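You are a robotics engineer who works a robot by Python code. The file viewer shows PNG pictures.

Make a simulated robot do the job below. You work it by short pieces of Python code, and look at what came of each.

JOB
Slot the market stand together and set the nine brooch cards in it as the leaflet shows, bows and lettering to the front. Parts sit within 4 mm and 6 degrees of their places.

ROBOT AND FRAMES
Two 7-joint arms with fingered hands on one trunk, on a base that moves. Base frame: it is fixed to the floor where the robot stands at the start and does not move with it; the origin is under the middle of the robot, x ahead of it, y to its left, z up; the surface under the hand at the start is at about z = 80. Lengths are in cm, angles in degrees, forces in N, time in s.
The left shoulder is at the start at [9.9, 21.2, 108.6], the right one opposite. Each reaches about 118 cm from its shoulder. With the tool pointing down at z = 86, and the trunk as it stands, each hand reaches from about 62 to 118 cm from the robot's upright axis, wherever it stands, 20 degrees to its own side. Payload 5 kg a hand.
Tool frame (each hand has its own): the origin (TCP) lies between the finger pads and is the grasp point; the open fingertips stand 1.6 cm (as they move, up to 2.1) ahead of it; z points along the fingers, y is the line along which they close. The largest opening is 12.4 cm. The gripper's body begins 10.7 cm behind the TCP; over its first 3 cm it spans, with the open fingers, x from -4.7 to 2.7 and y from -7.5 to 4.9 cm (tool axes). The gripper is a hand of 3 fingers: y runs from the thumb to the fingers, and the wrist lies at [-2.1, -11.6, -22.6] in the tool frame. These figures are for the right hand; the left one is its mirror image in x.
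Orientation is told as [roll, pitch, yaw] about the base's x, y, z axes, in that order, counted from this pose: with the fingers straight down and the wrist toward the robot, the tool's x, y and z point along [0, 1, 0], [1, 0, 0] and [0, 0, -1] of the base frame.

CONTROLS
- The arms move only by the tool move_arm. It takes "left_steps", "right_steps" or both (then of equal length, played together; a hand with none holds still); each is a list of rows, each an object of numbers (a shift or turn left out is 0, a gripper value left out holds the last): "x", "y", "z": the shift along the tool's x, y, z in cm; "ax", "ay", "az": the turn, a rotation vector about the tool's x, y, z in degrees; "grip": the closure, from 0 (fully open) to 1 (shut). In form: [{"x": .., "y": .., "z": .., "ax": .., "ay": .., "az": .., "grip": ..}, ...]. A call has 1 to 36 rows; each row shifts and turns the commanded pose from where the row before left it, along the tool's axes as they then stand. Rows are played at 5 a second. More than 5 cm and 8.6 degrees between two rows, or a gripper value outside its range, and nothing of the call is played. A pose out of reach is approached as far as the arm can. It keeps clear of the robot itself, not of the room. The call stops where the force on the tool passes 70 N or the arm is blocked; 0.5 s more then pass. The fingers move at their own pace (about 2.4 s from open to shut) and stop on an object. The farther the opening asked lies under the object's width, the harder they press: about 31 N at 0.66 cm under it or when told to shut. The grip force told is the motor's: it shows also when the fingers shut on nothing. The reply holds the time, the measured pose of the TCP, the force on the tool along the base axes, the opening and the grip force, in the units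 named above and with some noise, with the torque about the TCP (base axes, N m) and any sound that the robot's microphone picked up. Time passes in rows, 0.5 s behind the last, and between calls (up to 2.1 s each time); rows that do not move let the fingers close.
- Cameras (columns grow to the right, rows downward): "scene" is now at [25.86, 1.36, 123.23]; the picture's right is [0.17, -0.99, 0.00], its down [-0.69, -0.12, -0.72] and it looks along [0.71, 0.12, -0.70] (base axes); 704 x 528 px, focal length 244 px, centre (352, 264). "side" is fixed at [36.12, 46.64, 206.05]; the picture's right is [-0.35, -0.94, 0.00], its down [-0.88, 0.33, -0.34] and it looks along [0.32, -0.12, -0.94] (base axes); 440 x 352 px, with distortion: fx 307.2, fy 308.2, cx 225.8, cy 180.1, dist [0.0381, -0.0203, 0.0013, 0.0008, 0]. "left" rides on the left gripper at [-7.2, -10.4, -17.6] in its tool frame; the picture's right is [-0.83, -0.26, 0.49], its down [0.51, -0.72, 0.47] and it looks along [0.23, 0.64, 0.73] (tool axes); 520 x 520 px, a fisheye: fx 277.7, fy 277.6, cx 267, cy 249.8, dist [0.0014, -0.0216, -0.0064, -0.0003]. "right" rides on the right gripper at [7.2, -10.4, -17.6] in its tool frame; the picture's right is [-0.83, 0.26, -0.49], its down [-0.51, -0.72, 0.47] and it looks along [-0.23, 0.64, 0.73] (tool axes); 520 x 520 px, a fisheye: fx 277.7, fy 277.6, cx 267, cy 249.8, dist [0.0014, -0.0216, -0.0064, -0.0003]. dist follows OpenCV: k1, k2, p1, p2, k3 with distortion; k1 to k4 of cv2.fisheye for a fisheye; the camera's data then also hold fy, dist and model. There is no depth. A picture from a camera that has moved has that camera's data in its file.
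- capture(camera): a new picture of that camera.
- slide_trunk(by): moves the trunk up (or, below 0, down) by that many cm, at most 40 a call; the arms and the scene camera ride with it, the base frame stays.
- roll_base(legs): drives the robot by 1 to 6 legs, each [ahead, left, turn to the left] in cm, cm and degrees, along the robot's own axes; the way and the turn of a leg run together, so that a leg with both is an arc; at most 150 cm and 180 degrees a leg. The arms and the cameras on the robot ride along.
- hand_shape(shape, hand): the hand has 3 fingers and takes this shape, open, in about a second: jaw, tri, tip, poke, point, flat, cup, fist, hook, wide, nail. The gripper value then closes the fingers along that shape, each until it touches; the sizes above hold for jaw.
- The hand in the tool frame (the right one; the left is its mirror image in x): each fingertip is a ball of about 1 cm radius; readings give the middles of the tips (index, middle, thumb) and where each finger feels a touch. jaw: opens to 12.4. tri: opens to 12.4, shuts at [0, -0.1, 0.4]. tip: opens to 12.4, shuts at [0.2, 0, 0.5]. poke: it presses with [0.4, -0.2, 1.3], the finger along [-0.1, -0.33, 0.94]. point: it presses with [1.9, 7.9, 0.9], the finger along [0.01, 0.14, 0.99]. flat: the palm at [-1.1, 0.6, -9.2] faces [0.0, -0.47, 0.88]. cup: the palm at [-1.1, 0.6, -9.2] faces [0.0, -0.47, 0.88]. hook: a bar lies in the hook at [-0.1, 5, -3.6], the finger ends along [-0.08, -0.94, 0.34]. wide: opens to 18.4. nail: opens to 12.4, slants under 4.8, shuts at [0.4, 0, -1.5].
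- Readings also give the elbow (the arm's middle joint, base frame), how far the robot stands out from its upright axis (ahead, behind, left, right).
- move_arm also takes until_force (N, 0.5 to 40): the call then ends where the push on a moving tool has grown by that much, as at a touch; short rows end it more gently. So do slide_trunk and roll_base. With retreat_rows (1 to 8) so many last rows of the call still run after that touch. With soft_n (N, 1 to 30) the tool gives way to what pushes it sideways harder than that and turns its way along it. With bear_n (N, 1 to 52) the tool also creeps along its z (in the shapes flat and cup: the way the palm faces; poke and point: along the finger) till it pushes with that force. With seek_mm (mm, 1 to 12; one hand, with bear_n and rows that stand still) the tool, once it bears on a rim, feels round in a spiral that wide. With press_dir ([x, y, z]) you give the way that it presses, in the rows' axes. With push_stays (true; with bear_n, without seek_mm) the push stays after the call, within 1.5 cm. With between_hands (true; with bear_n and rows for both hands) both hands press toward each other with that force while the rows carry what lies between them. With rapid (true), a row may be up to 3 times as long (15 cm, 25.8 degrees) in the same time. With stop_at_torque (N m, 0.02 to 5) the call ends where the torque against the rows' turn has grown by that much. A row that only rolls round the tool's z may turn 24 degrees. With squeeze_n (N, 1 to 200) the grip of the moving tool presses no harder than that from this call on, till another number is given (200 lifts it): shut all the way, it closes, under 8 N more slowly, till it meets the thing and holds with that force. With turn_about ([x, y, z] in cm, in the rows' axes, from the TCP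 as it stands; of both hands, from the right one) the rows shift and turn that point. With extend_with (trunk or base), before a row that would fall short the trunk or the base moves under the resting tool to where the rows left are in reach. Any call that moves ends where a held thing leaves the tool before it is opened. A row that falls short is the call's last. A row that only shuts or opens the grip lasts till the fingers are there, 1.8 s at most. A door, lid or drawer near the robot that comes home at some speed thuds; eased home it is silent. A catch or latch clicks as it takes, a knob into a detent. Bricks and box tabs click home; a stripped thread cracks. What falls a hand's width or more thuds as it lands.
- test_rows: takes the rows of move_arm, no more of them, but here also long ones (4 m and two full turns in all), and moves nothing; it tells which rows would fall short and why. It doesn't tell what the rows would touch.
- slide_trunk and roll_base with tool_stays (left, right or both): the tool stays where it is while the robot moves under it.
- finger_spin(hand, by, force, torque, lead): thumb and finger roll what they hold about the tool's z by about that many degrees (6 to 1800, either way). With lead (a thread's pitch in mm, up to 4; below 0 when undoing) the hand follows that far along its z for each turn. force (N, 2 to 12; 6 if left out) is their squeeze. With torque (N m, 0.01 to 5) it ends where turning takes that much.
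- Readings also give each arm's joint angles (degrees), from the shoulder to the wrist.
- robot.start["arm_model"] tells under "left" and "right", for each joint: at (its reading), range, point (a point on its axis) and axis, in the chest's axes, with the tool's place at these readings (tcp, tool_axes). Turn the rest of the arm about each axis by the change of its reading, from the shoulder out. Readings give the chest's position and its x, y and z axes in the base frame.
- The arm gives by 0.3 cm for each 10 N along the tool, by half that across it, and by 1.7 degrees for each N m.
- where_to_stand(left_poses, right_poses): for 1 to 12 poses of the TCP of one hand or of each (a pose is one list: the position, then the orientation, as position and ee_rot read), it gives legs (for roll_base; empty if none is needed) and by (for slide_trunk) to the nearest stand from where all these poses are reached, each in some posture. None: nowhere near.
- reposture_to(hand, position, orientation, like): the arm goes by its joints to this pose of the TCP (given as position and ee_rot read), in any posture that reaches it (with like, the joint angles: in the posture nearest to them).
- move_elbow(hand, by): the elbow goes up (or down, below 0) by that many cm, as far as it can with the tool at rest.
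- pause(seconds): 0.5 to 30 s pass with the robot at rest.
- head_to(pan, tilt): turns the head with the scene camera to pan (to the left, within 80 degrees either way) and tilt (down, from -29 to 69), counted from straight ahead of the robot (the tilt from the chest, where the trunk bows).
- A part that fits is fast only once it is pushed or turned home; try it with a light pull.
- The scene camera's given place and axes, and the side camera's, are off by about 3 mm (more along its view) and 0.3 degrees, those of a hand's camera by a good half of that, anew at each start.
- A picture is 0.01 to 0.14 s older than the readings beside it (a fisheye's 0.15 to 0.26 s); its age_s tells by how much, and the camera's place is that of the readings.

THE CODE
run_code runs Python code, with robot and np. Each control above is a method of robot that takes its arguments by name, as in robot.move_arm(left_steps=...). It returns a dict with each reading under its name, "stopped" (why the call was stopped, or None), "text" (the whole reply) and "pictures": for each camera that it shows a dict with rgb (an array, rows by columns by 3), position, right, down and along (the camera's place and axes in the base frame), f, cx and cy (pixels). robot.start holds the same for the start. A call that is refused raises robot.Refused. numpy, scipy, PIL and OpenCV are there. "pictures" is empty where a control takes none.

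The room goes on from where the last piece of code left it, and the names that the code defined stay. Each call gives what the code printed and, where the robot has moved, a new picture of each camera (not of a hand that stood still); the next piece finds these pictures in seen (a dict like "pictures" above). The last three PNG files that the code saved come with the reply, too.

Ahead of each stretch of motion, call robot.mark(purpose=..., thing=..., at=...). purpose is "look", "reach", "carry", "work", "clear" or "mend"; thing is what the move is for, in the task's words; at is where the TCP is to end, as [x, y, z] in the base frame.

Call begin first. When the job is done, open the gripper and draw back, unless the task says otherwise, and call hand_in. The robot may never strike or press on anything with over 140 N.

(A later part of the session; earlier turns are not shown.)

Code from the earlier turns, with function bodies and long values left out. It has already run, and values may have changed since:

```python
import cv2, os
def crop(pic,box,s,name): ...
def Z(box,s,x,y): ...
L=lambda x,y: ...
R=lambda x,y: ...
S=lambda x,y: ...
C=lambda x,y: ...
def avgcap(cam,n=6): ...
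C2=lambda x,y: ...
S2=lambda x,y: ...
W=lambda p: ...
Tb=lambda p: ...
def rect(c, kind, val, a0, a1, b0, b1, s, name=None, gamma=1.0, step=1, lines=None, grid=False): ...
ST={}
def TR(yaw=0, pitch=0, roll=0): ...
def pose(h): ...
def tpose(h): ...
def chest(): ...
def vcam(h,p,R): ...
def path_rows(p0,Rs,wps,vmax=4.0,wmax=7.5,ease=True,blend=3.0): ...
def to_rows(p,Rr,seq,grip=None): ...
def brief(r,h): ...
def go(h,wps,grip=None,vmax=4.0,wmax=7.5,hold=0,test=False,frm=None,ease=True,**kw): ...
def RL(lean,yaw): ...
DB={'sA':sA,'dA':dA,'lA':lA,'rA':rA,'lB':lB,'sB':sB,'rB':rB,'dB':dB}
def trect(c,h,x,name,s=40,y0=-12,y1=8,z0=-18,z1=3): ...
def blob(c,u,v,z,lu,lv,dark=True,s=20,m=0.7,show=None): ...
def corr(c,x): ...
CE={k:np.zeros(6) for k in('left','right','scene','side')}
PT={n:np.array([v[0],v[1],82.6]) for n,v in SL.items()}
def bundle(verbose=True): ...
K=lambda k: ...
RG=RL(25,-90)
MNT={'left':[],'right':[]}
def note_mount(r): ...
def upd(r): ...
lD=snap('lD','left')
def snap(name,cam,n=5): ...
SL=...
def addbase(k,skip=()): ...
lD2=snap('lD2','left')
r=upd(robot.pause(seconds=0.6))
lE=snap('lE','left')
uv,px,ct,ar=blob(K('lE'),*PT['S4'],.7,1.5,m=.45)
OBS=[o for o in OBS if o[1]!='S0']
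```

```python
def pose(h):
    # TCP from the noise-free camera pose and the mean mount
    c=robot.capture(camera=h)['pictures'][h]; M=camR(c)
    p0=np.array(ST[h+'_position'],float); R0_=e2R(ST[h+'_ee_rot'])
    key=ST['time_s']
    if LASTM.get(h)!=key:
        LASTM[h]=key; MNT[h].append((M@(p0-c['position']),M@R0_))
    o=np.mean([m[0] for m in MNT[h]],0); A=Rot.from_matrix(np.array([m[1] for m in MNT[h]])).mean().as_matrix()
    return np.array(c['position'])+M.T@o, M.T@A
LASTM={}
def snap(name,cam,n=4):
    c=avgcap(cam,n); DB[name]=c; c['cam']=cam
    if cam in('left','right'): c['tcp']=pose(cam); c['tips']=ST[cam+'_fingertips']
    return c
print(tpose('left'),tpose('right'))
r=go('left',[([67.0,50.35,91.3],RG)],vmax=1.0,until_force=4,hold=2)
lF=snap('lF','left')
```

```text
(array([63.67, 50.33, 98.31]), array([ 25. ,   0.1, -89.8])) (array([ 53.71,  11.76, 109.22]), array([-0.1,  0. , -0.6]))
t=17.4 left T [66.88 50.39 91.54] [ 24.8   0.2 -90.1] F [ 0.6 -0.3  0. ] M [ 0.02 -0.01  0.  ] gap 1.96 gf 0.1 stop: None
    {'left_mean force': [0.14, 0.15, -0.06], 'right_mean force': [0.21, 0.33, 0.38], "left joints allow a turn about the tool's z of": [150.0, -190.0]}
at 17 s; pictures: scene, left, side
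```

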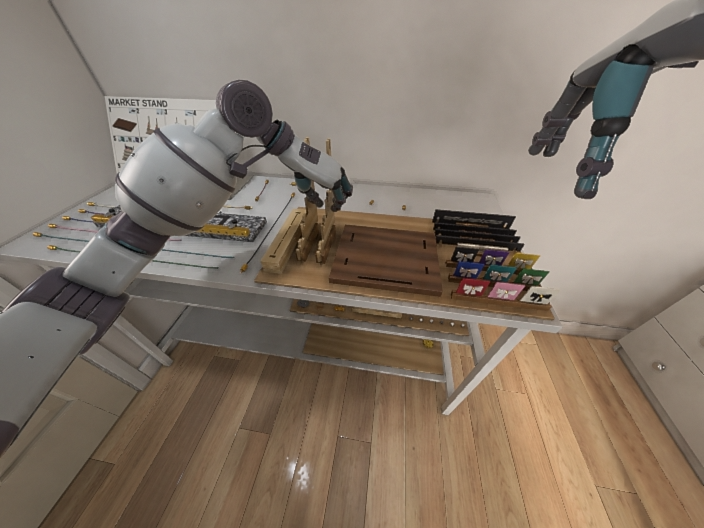

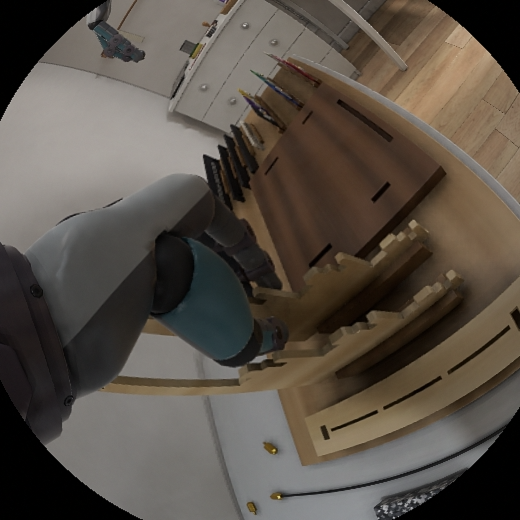

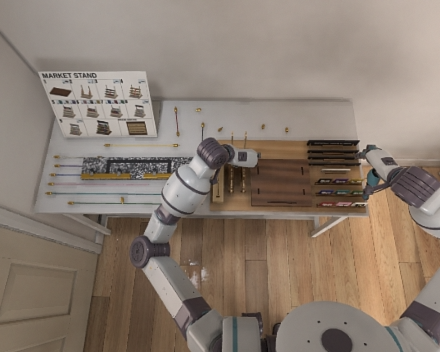

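```python
def grip(h,g,hold=2,**kw):
    r=upd(robot.move_arm(**{h+'_steps':[{'grip':float(g)}]+[{'x':0.}]*hold},**kw)); brief(r,h); print('   tips',r[h+'_fingertips'],{k:v for k,v in r.items() if 'touch' in k}); return r
r=grip('left',1.0)
lG=snap('lG','left')
print(r['text'])
for k in('lF','lG'): rect(K(k),'z',86.7,46,58,53,62,70,k+'.png',grid=True,gamma=.8)
zoom(lG,(140,200,470,420),4,'c.png',10,gamma=.8)
```

```text
t=19.0 left T [66.99 50.55 91.53] [ 24.6   0.3 -90.1] F [-1.2 -1.6  0.2] M [ 0.02  0.06 -0.11] gap 0.26 gf 30.7 stop: None
    {'left_mean force': [-0.13, -0.19, -0.03], 'left_touch': [[-0.35, 0.2, 0.34], [1.42, 0.11, 0.41], [0.13, -0.44, 0.26]], 'right_mean force': [-0.08, 0.06, -0.13], "left joints allow a turn about the tool's z of": [150.0, -190.0]}
   tips [[-0.32, 0.87, 0.46], [1.5, 0.86, 0.35], [0.08, -1.14, 0.21]] {'left_touch': [[-0.35, 0.2, 0.34], [1.42, 0.11, 0.41], [0.13, -0.44, 0.26]]}
time_s: 19.0
left_position: [80.86, 22.23, 91.52]
left_ee_rot: [24.8, 0.2, -111.7]
left_wrist_force: [-1.7, -1.1, 0.2]
left_mean force: [-0.13, -0.19, -0.03]
left_moment: [0.04, 0.05, -0.11]
left_finger_gap: 0.26
left_grasp_force: 30.7
left_shape: jaw
left_fingertips: [[-0.32, 0.87, 0.46], [1.5, 0.86, 0.35], [0.08, -1.14, 0.21]]
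left_touch: [[-0.35, 0.2, 0.34], [1.42, 0.11, 0.41], [0.13, -0.44, 0.26]]
left_joint angles: [89.6, 41.7, -33.2, 105.1, 80.0, -82.1, -52.0]
left_elbow: [59.5, 68.49, 89.07]
right_position: [54.27, -8.8, 109.2]
right_ee_rot: [-0.1, 0.0, -22.2]
right_wrist_force: [0.0, 0.5, 0.7]
right_mean force: [-0.08, 0.06, -0.13]
right_moment: [0.0, -0.03, -0.05]
right_finger_gap: 12.36
right_grasp_force: 0.1
right_shape: jaw
right_fingertips: [[0.88, 7.11, 0.37], [-1.63, 7.25, 0.47], [0.05, -7.18, 0.21]]
right_joint angles: [112.7, 50.4, -40.2, 123.6, -112.1, 111.0, -124.6]
right_elbow: [19.19, -32.0, 104.08]
left joints allow a turn about the tool's z of: [150.0, -190.0]
trunk travel left (down, up): [-27.5, 28.8]
robot x, y, heading: [1.41, 36.44, -22.1]
stands out: [81.6, 29.7, 61.2, 66.0]
chest position: [9.28, 33.08, 110.04]
chest axes: [[0.749, -0.3052, -0.5882], [0.3774, 0.9261, 0.0], [0.5447, -0.222, 0.8087]]
head pan, tilt: [9.6, 44.3]
at 19 s; pictures: scene, left, side, lF.png, lG.png, c.png
```

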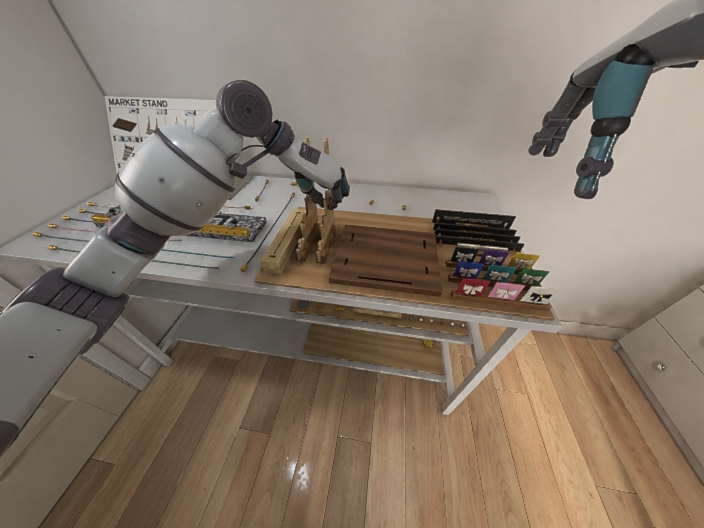

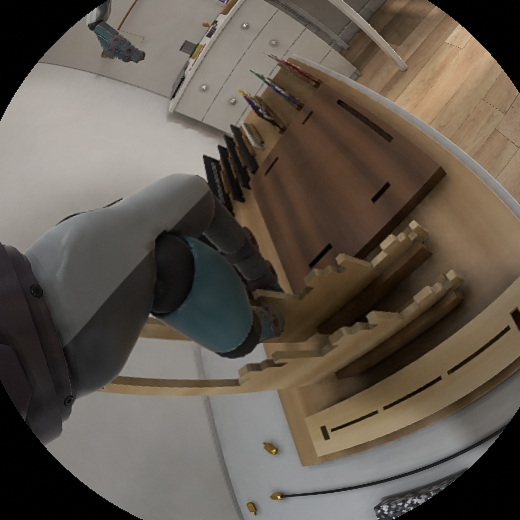

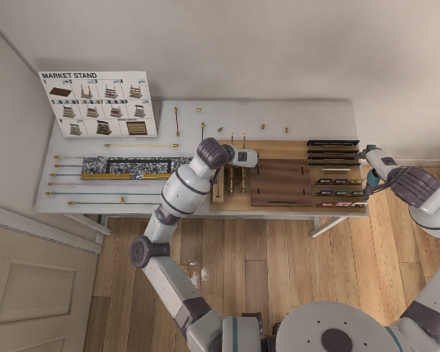

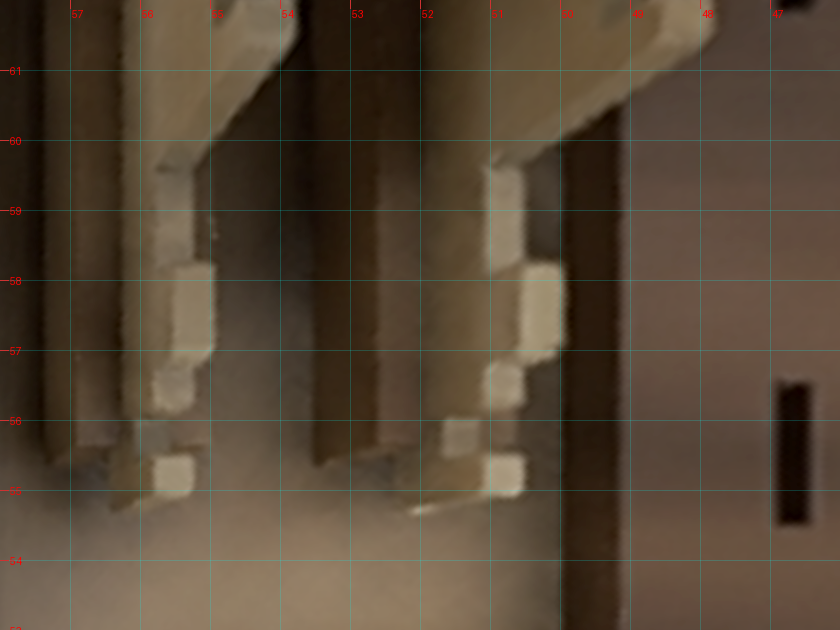

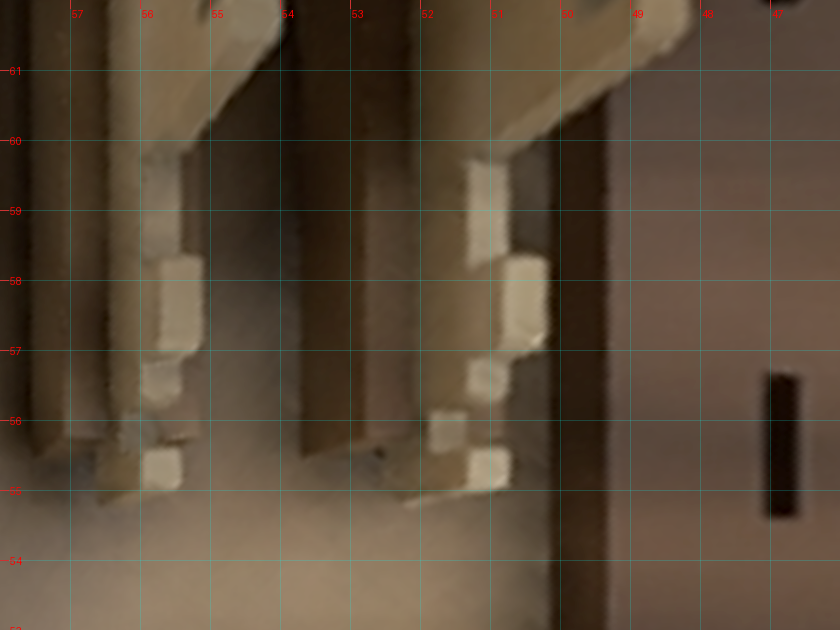

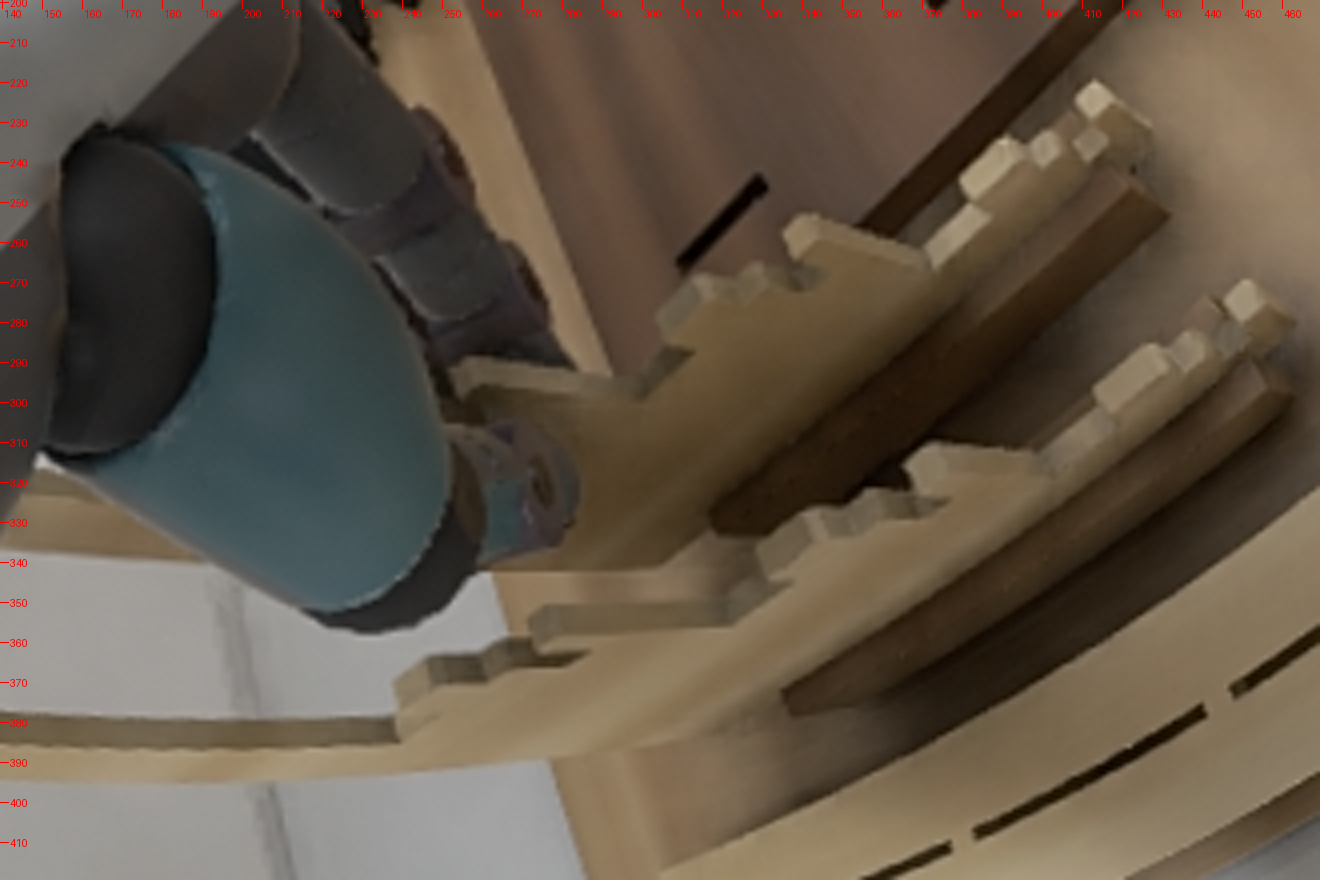

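```python
for k in ('lF','lG'):
    c=DB[k]; print(k,Tb(c['position']).round(2),Tb(c['along']).round(4),Tb(c['right']).round(4),c['age_s'])
    print([blob(K(k),*PT[n],*SL[n][2:])[0].round(2) for n in SL])
    print([blob(K(k),*PT[n],*SL[n][2:])[1].round(2) for n in SL])
for h in MNT:
  for m in MNT[h]: print(h,m[0].round(2),np.degrees(Rot.from_matrix(MNT[h][0][1].T@m[1]).as_rotvec()).round(2))
r=upd(robot.pause(seconds=0.5)); brief(r,'left'); print(r['left_position'],r['left_ee_rot'],r['left_joint angles'])
k='lH'; c=snap(k,'left'); print(k,Tb(c['position']).round(2),Tb(c['along']).round(4),Tb(c['right']).round(4),c['age_s'])
print([blob(K(k),*PT[n],*SL[n][2:])[0].round(2) for n in SL])
print([blob(K(k),*PT[n],*SL[n][2:])[1].round(2) for n in SL])
```

```text
lF [ 53.01  60.75 104.58] [ 0.5174 -0.6394 -0.5687] [-0.546   0.265  -0.7948] 0.238
[array([65.64, 43.58]), array([56.08, 43.63]), array([65.65, 24.42]), array([56.03, 24.46]), array([51.39, 34.  ])]
[array([319.52, 255.58]), array([380.36, 191.83]), array([270.95, 165.59]), array([307.3, 116.8]), array([360.54, 116.52])]
lG [ 53.15  60.9  104.63] [ 0.5158 -0.6386 -0.5712] [-0.5488  0.2658 -0.7926] 0.242
[array([65.72, 43.81]), array([56.19, 43.82]), array([65.74, 24.7 ]), array([56.09, 24.7 ]), array([51.49, 34.17])]
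[array([319.58, 255.86]), array([380.28, 192.11]), array([270.94, 165.83]), array([307.52, 116.77]), array([360.47, 116.71])]
left [ 0.    4.53 21.44] [0. 0. 0.]
left [-0.    4.4  21.23] [-0.17  0.34  0.06]
left [ 0.12  4.38 21.15] [-0.06  0.11 -0.03]
left [ 0.12  4.38 21.15] [-0.06  0.11 -0.03]
left [2.000e-02 4.370e+00 2.115e+01] [0.15 0.13 0.06]
left [2.000e-02 4.370e+00 2.115e+01] [0.15 0.13 0.06]
left [-2.000e-02  4.570e+00  2.125e+01] [ 0.16  0.11 -0.06]
left [1.000e-02 4.340e+00 2.131e+01] [-0.04  0.31 -0.02]
right [ 0.03  4.51 21.32] [0. 0. 0.]
right [-0.12  4.49 21.33] [-0.03 -0.04  0.06]
right [-0.12  4.49 21.32] [-0.03 -0.06  0.05]
t=19.6 left T [67.   50.54 91.53] [ 24.6   0.2 -90.1] F [-0.7 -0.3 -0.7] M [-0.02  0.05 -0.05] gap 0.28 gf 30.7 stop: None
    {'left_mean force': [-0.88, -0.16, 0.16], 'left_touch': [[-0.36, 0.15, 0.36], [1.5, 0.21, 0.36], [0.13, -0.39, 0.19]], 'right_mean force': [-0.41, 0.28, -0.08]}
[80.87, 22.23, 91.53] [24.6, 0.1, -111.7] [89.7, 41.7, -33.2, 105.1, 80.0, -82.1, -52.0]
lH [ 53.17  60.91 104.64] [ 0.5151 -0.6388 -0.5716] [-0.5491  0.2663 -0.7923] 0.253
[array([65.73, 43.85]), array([56.21, 43.82]), array([65.79, 24.75]), array([56.16, 24.74]), array([51.54, 34.2 ])]
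[array([319.6 , 256.16]), array([380.08, 192.32]), array([270.78, 166.32]), array([307.3, 117.3]), array([360.32, 117.18])]
at 20 s; pictures: scene, side
```

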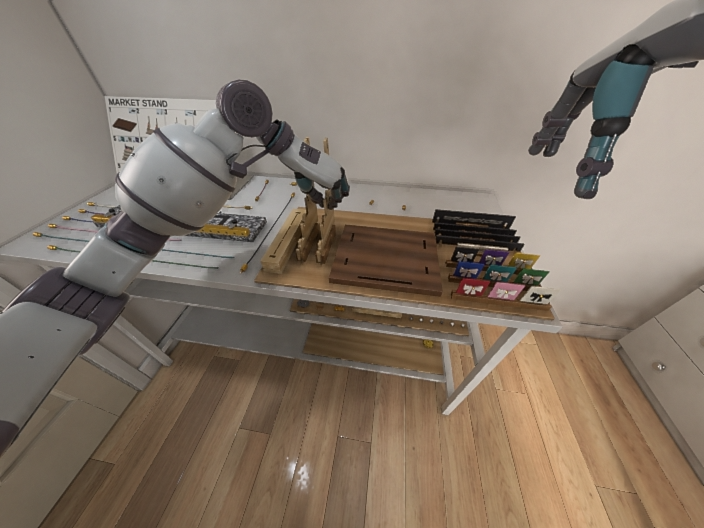

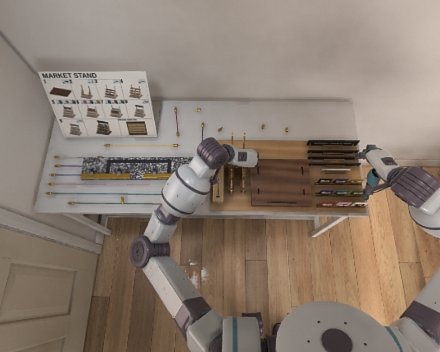

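```python
def pose(h):
    # fuse the TCP reading with the camera's told pose (independent noise)
    c=robot.capture(camera=h)['pictures'][h]; M=camR(c)
    p0=np.array(ST[h+'_position'],float); R0_=e2R(ST[h+'_ee_rot'])
    m=(M@(p0-c['position']),M@R0_)
    if np.abs(m[0]-MNT[h][-1][0]).max()>0.035: MNT[h].append(m)
    o=np.mean([m[0] for m in MNT[h]],0); A=Rot.from_matrix(np.array([m[1] for m in MNT[h]])).mean().as_matrix()
    p1=np.array(c['position'])+M.T@o; R1=M.T@A
    return (p0+p1)/2,Rot.from_matrix(np.array([R0_,R1])).mean().as_matrix()
def rel(h,steps,rot=None,vmax=4.0,hold=3,**kw):
    """steps: list of cumulative shifts in the table frame; rot: rotation vector (table frame, deg) reached at the end"""
    p,Rr=pose(h); pt=Tb(p); R1=Rr if rot is None else Rot.from_rotvec(W(rot),degrees=True).as_matrix()@Rr
    wps=[(pt+np.array(s,float),Rr if i<len(steps)-1 else R1) for i,s in enumerate(steps)]
    return go(h,wps,vmax=vmax,hold=hold,frm=(p,Rr),**kw)
robot.mark(purpose='carry',thing='side frame',at=list(W([65.2,25,92])))
r=rel('left',[[0,0,3.2],[0,-0.5,4.2]],vmax=1.5,hold=0)
r=rel('left',[[-1.75,-22,0],[-1.75,-25.0,-1.4]],vmax=3.5)
lI=snap('lI','left')
zoom(lI,(240,150,500,400),5,'c.png',10,gamma=.8)
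```

```text
t=21.0 left T [67.04 49.88 95.66] [ 24.9   0.3 -90. ] F [-0.6  0.1 -0.9] M [-0.01 -0.01 -0.01] gap 0.19 gf 30.7 stop: None
    {'left_touch': [[-0.51, 0.18, 0.41], [1.53, 0.19, 0.38], [0.14, -0.35, 0.27]], "left joints allow a turn about the tool's z of": [150.0, -130.0]}
t=23.6 left T [65.01 25.   94.41] [ 24.9   0.3 -89.9] F [ 0.   0.4 -1.9] M [-0.    0.01  0.  ] gap 0.16 gf 31.2 stop: None
    {'left_mean force': [0.06, -0.08, -1.07], 'left_touch': [[-0.51, 0.23, 0.4], [1.67, 0.17, 0.34], [0.05, -0.32, 0.28]], 'right_mean force': [-0.02, 0.33, -0.15], "left joints allow a turn about the tool's z of": [120.0, -130.0]}
at 24 s; pictures: scene, left, side, c.png
```

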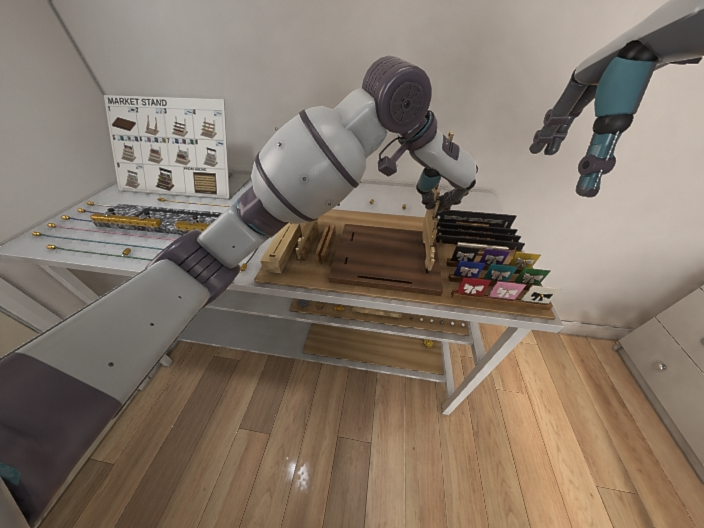

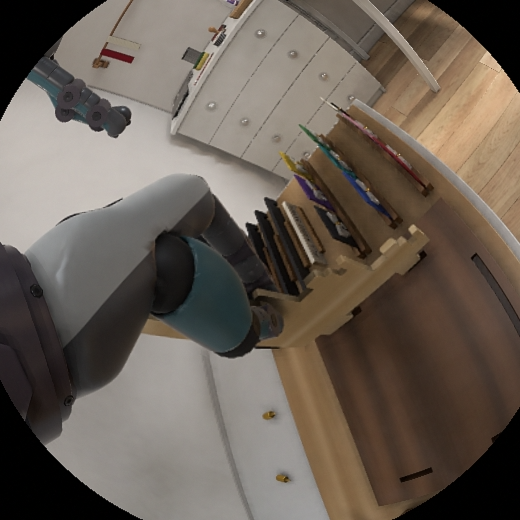

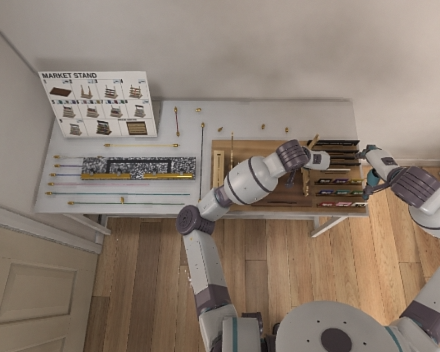

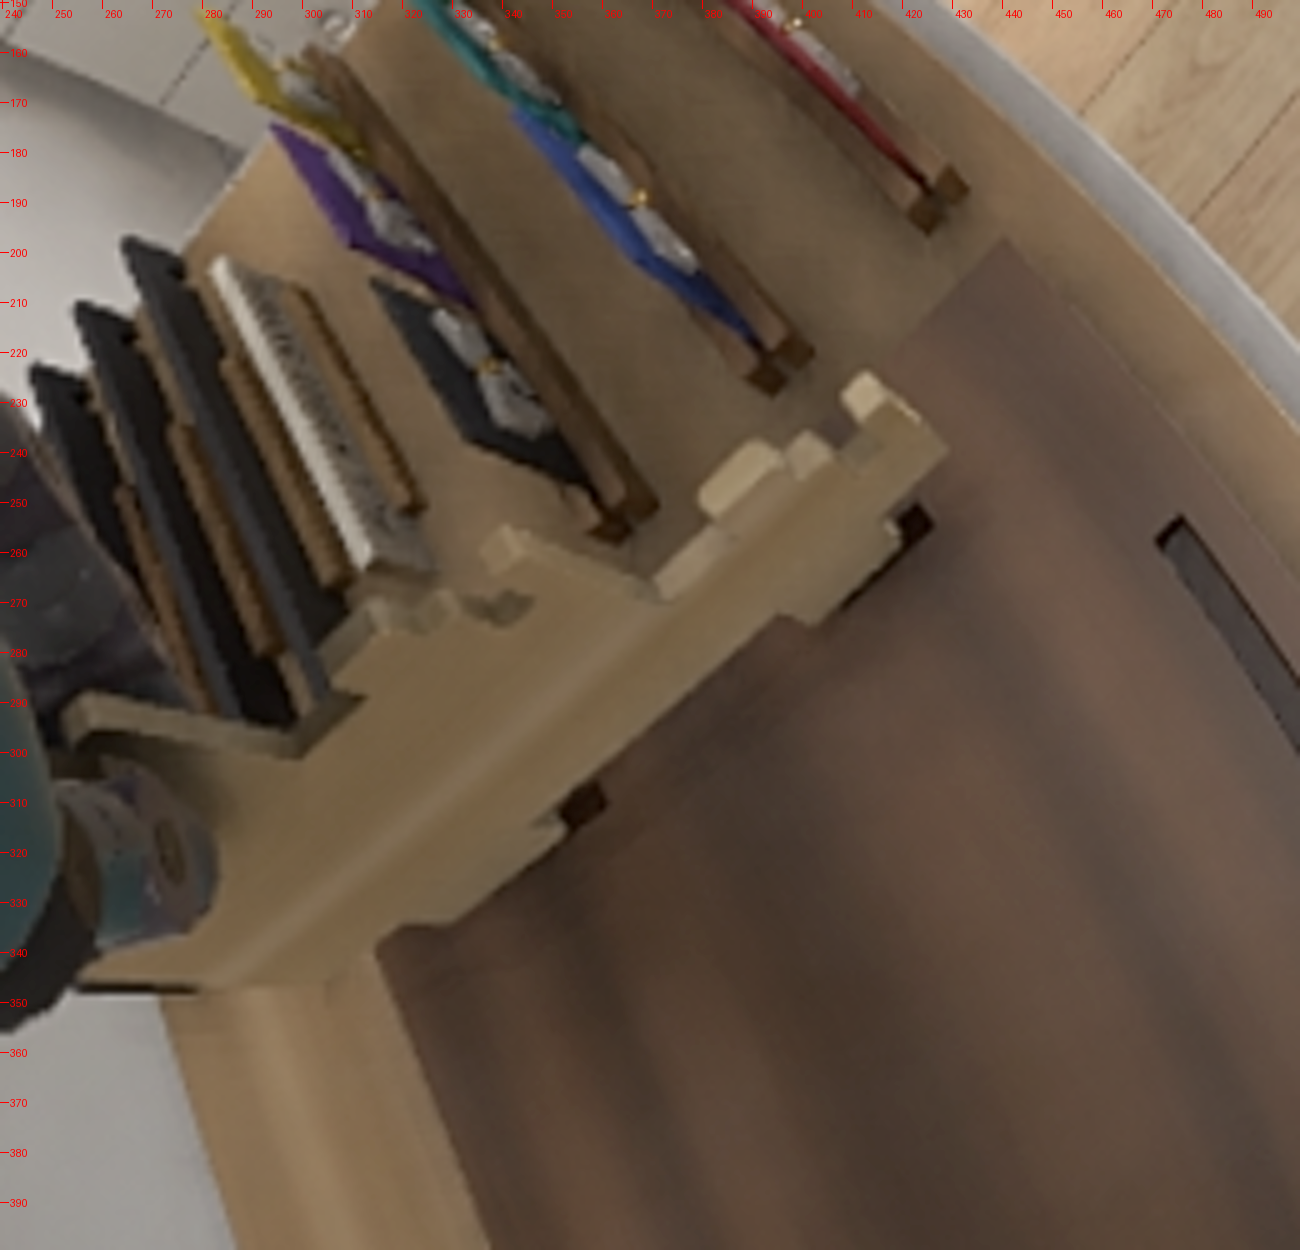

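```python
open('/workdir/fit.py','w').write('''
import numpy as np, cv2
from util import *
from scipy.ndimage import map_coordinates, gaussian_filter
from scipy.optimize import least_squares
class Prism:
    """polygon (a,b) with holes, extruded +-t/2 along the third local axis"""
    def __init__(s,outer,t,holes=()):
        s.loops=[np.array(outer,float)]+[np.array(h,float) for h in holes]; s.t=t
        s.lo=s.loops[0].min(0)-.5; hi=s.loops[0].max(0)+.5; s.k=60
        m=np.zeros((int((hi[1]-s.lo[1])*s.k),int((hi[0]-s.lo[0])*s.k)),np.uint8)
        for i,l in enumerate(s.loops): cv2.fillPoly(m,[np.round((l-s.lo)*s.k).astype(np.int32)],0 if i else 1)
        s.m=cv2.erode(m,np.ones((5,5),np.uint8))
    def samples(s,step=0.25,end=0.12):
        P=[];D=[]
        for l in s.loops:
            for i in range(len(l)):
                a,b=l[i],l[(i+1)%len(l)]
                for A,B in(((*a,s.t/2),(*b,s.t/2)),((*a,-s.t/2),(*b,-s.t/2)),((*a,-s.t/2),(*a,s.t/2))):
                    A=np.array(A);B=np.array(B);L=np.linalg.norm(B-A)
                    if L<0.3: continue
                    n=max(1,int((L-2*end)/step)); f=end+(np.arange(n)+.5)/n*(L-2*end)
                    P.append(A+np.outer(f,(B-A)/L)); D.append(np.tile((B-A)/L,(n,1)))
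        return np.concatenate(P),np.concatenate(D)
    def blocks(s,o,X):
        d=X-o; h=s.t/2-0.02
        with np.errstate(all='ignore'):
            t1=(-h-o[2])/d[:,2]; t2=(h-o[2])/d[:,2]
        ta=np.clip(np.minimum(t1,t2),0,1); tb=np.clip(np.maximum(t1,t2),0,1)
        out=np.zeros(len(X),bool); ok=tb>ta
        for f in np.linspace(0,1,24):
            q=o[:2]+d[:,:2]*(ta+(tb-ta)*f)[:,None]; ij=np.round((q-s.lo)*s.k).astype(int)
            ins=(ij>=0).all(1)&(ij[:,0]<s.m.shape[1])&(ij[:,1]<s.m.shape[0])
            v=np.zeros(len(X),bool); v[ins]=s.m[ij[ins,1],ij[ins,0]]>0; out|=v&ok
        return out
def rectl(a,b,la,lb): return [(a-la/2,b-lb/2),(a+la/2,b-lb/2),(a+la/2,b+lb/2),(a-la/2,b+lb/2)]
def vis(c,X,objs,mask=None):
    o=np.array(c['position']); v=np.ones(len(X),bool)
    for pr,p,R in objs: v&=~pr.blocks((o-p)@R,(X-p)@R)
    uv=proj(c,X); H,Wd=c['rgb'].shape[:2]
    v&=(uv[:,0]>4)&(uv[:,1]>4)&(uv[:,0]<Wd-5)&(uv[:,1]<H-5)
    if c.get('model')=='fisheye': v&=np.hypot(uv[:,0]-267,uv[:,1]-250)<278
    if mask is not None:
        q=np.round(uv[v]).astype(int); v[np.where(v)[0][mask[q[:,1],q[:,0]]==0]]=False
    return v
def edges(c,X,D,rad=2.5,thr=2.5):
    if '_g' not in c: c['_g']=[gaussian_filter(255*(c['rgb'][...,i]/255.)**0.8,0.5) for i in range(3)]
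    uv=proj(c,X); t=proj(c,X+0.05*D)-uv; L=np.linalg.norm(t,axis=1); t/=L[:,None]+1e-9; n=np.c_[-t[:,1],t[:,0]]
    s=np.arange(-rad-.5,rad+.51,.125); pr=0
    for w in(-.8,0,.8):
        q=uv[:,None]+n[:,None]*s[None,:,None]+w*t[:,None]
        pr=pr+np.stack([map_coordinates(g,[q[...,1],q[...,0]],order=3,prefilter=False) for g in c['_g']],-1)/3
    g=np.linalg.norm(pr[:,8:]-pr[:,:-8],axis=-1)/np.sqrt(3); ss=s[4:-4]
    pk=np.zeros_like(g,bool); pk[:,1:-1]=(g[:,1:-1]>=g[:,2:])&(g[:,1:-1]>g[:,:-2])
    sc=np.where(pk,g*np.exp(-.5*(ss/(rad*.7))**2),0); i=sc.argmax(1); r=np.arange(len(X))
    ok=(sc[r,i]>0)&(g[r,i]>thr)&(L>0.12)
    return uv+n*ss[i][:,None],n,ok,g[r,i]
def mv(p,R,x,c=None):
    Q=Rot.from_rotvec(np.radians(x[3:6])).as_matrix(); c=p if c is None else c
    return c+Q@(p-c)+x[:3],Q@R
def mvcam(c,x,cen):
    c=dict(c); p,M=mv(np.array(c['position']),camR(c).T,x,cen); c['position']=p; c['right'],c['down'],c['along']=M.T; return c
def draw(c,objs,box,s,name,mask=None,gamma=.8,allobjs=None):
    im=zoom(c,box,s,None,20,gamma); d=ImageDraw.Draw(im)
    for (pr,p,R),col in zip(objs,[(0,255,0),(255,0,255),(0,255,255),(255,255,0)]*5):
        X=pr.samples(0.2,0.0)[0]@R.T+p; uv=proj(c,X[vis(c,X,allobjs or objs,mask)])
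        for q in uv:
            x=(q[0]-box[0]+.5)*s;y=(q[1]-box[1]+.5)*s; d.rectangle([x-.5,y-.5,x+.5,y+.5],fill=col)
    im.save(name)
def fitcam(c,objs,occ=(),mask=None,cen=None,sig=(.15,.2),rads=(3,2,1.5),sel=None):
    cen=np.array(c['position']) if cen is None else cen; x=np.zeros(6); sg=np.array([sig[0]]*3+[sig[1]]*3)
    SS=[pr.samples() for pr,p,R in objs]
    X=np.concatenate([a[0]@R.T+p for a,(pr,p,R) in zip(SS,objs)]); D=np.concatenate([a[1]@R.T for a,(pr,p,R) in zip(SS,objs)])
    v=vis(c,X,list(objs)+list(occ),mask)
    if sel is not None: v&=sel(X)
    X=X[v];D=D[v]; edges(c,X[:1],D[:1])
    for rad in rads:
        q,n,ok,g=edges(mvcam(c,x,cen),X,D,rad); w=np.clip(g[ok]/10,.3,1)
        f=lambda x:np.r_[((proj(mvcam(c,x,cen),X[ok])-q[ok])*n[ok]).sum(1)*w/0.4,x/sg*2]
        s=least_squares(f,x,loss='cauchy'); x=s.x
    return mvcam(c,x,cen),x,ok.sum(),np.median(np.abs(s.fun[:-6]/w))*.4
def fitobj(cs,obj,occ=(),masks=None,cen=None,sig=(.3,.3,.3,2,2,2),rads=(3,2,1.5),sel=None,x0=None):
    pr,p,R=obj; P,D=pr.samples(); x=np.zeros(6) if x0 is None else np.array(x0,float); sg=np.array(sig); masks=masks or [None]*len(cs)
    if sel is not None: k=sel(P); P=P[k]; D=D[k]
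    for rad in rads:
        p1,R1=mv(p,R,x,cen); M=[]
        for c,mask in zip(cs,masks):
            v=vis(c,P@R1.T+p1,[(pr,p1,R1)]+list(occ),mask); q,n,ok,g=edges(c,P[v]@R1.T+p1,D[v]@R1.T,rad)
            M.append((c,P[v][ok],q[ok],n[ok],np.clip(g[ok]/10,.3,1)))
        def f(x):
            p1,R1=mv(p,R,x,cen)
            return np.concatenate([((proj(c,Q@R1.T+p1)-q)*n).sum(1)*w/0.4 for c,Q,q,n,w in M]+[x/sg*2])
        s=least_squares(f,x,loss='cauchy'); x=s.x
    sd=np.sqrt(np.diag(np.linalg.inv(s.jac.T@s.jac)))*2
    return (pr,*mv(p,R,x,cen)),x,sd,len(s.fun)-6,np.median(np.abs(s.fun[:-6]))*.4
''')
from fit import *
def TC(c):
    """camera in the table frame, mount-corrected"""
    c=corr(c,CE[c['cam']]); c['position']=Tb(c['position'])
    for k in('right','down','along'): c[k]=Tb(c[k])
    return c
ZB=82.75
def mkbase(ub=71.1,uf=50.1,hw=12.5,lb=3.6,lf=2.5,w=.62,ul=51.5,ll=12.1,wl=.62,t=1.6):
    hs=[rectl(65.72,34.39+s*9.5,lb,w) for s in(1,-1)]+[rectl(56.14,34.39+s*9.5,lf,w) for s in(1,-1)]+[rectl(ul,34.39,wl,ll)]
    return (Prism(rectl((ub+uf)/2,34.39,ub-uf,2*hw),t,hs),np.array([0,0,ZB-t/2]),np.eye(3))
BASE=mkbase()
def mkframe(n0=.6,n1=1.22,nd=1.3,t0=1.95,t1=3.3,th=1.0,h1=3.4,dh=3.9,L=17.4,H=22.9,p0=15.8,p1=16.5,pd=2.1,f0=1.75,f1=4.15,b0=10.8,b1=14.3,tb=1.2,t=.6):
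    o=[(0,0)]
    for i in range(3):
        s=5*i;h=h1+dh*i
        o+=[(s,h),(s+n0,h),(s+n0,h-nd),(s+n1,h-nd),(s+n1,h),(s+t0,h),(s+t0,h+th),(s+t1,h+th),(s+t1,h),(s+5,h)]
    o+=[(15,H),(p0,H),(p0,H-pd),(p1,H-pd),(p1,H),(L,H),(L,0),(b1,0),(b1,-tb),(b0,-tb),(b0,0),(f1,0),(f1,-tb),(f0,-tb),(f0,0)]
    return Prism(o,t)
RF=np.array([[1,0,0],[0,0,1],[0,-1,0.]]).T
FRM=mkframe()
F1=(FRM,np.array([55.0,55.43,82.3]),RF); F2=(FRM,np.array([55.0,50.42,82.3]),RF)
ML=np.ones((520,520),np.uint8)
cv2.fillPoly(ML,[np.array([[0,235],[30,240],[70,208],[180,168],[215,180],[255,220],[285,270],[292,335],[265,358],[235,372],[200,355],[150,325],[80,400],[50,450],[0,400]])],0)
top=lambda X:X[:,2]>ZB-.05
LOC={}
for k in('lE','lF','lH'):
    c,x,n,e=fitcam(TC(DB[k]),[BASE],[F1,F2],ML,sel=top); LOC[k]=c; print(k,x.round(2),n,round(e,2))
draw(LOC['lF'],[BASE,F1,F2],(230,70,480,400),4,'a.png',ML)
draw(LOC['lE'],[BASE,F1,F2],(140,110,470,420),4,'b.png',ML)
```

```text
lE [ 0.23  0.04 -0.08 -0.08  0.32 -0.17] 444 0.12
lF [ 0.16  0.14 -0.03  0.21  0.29  0.01] 494 0.14
lH [-0.    0.   -0.09  0.08  0.07 -0.14] 492 0.13
at 24 s; pictures: a.png, b.png
```

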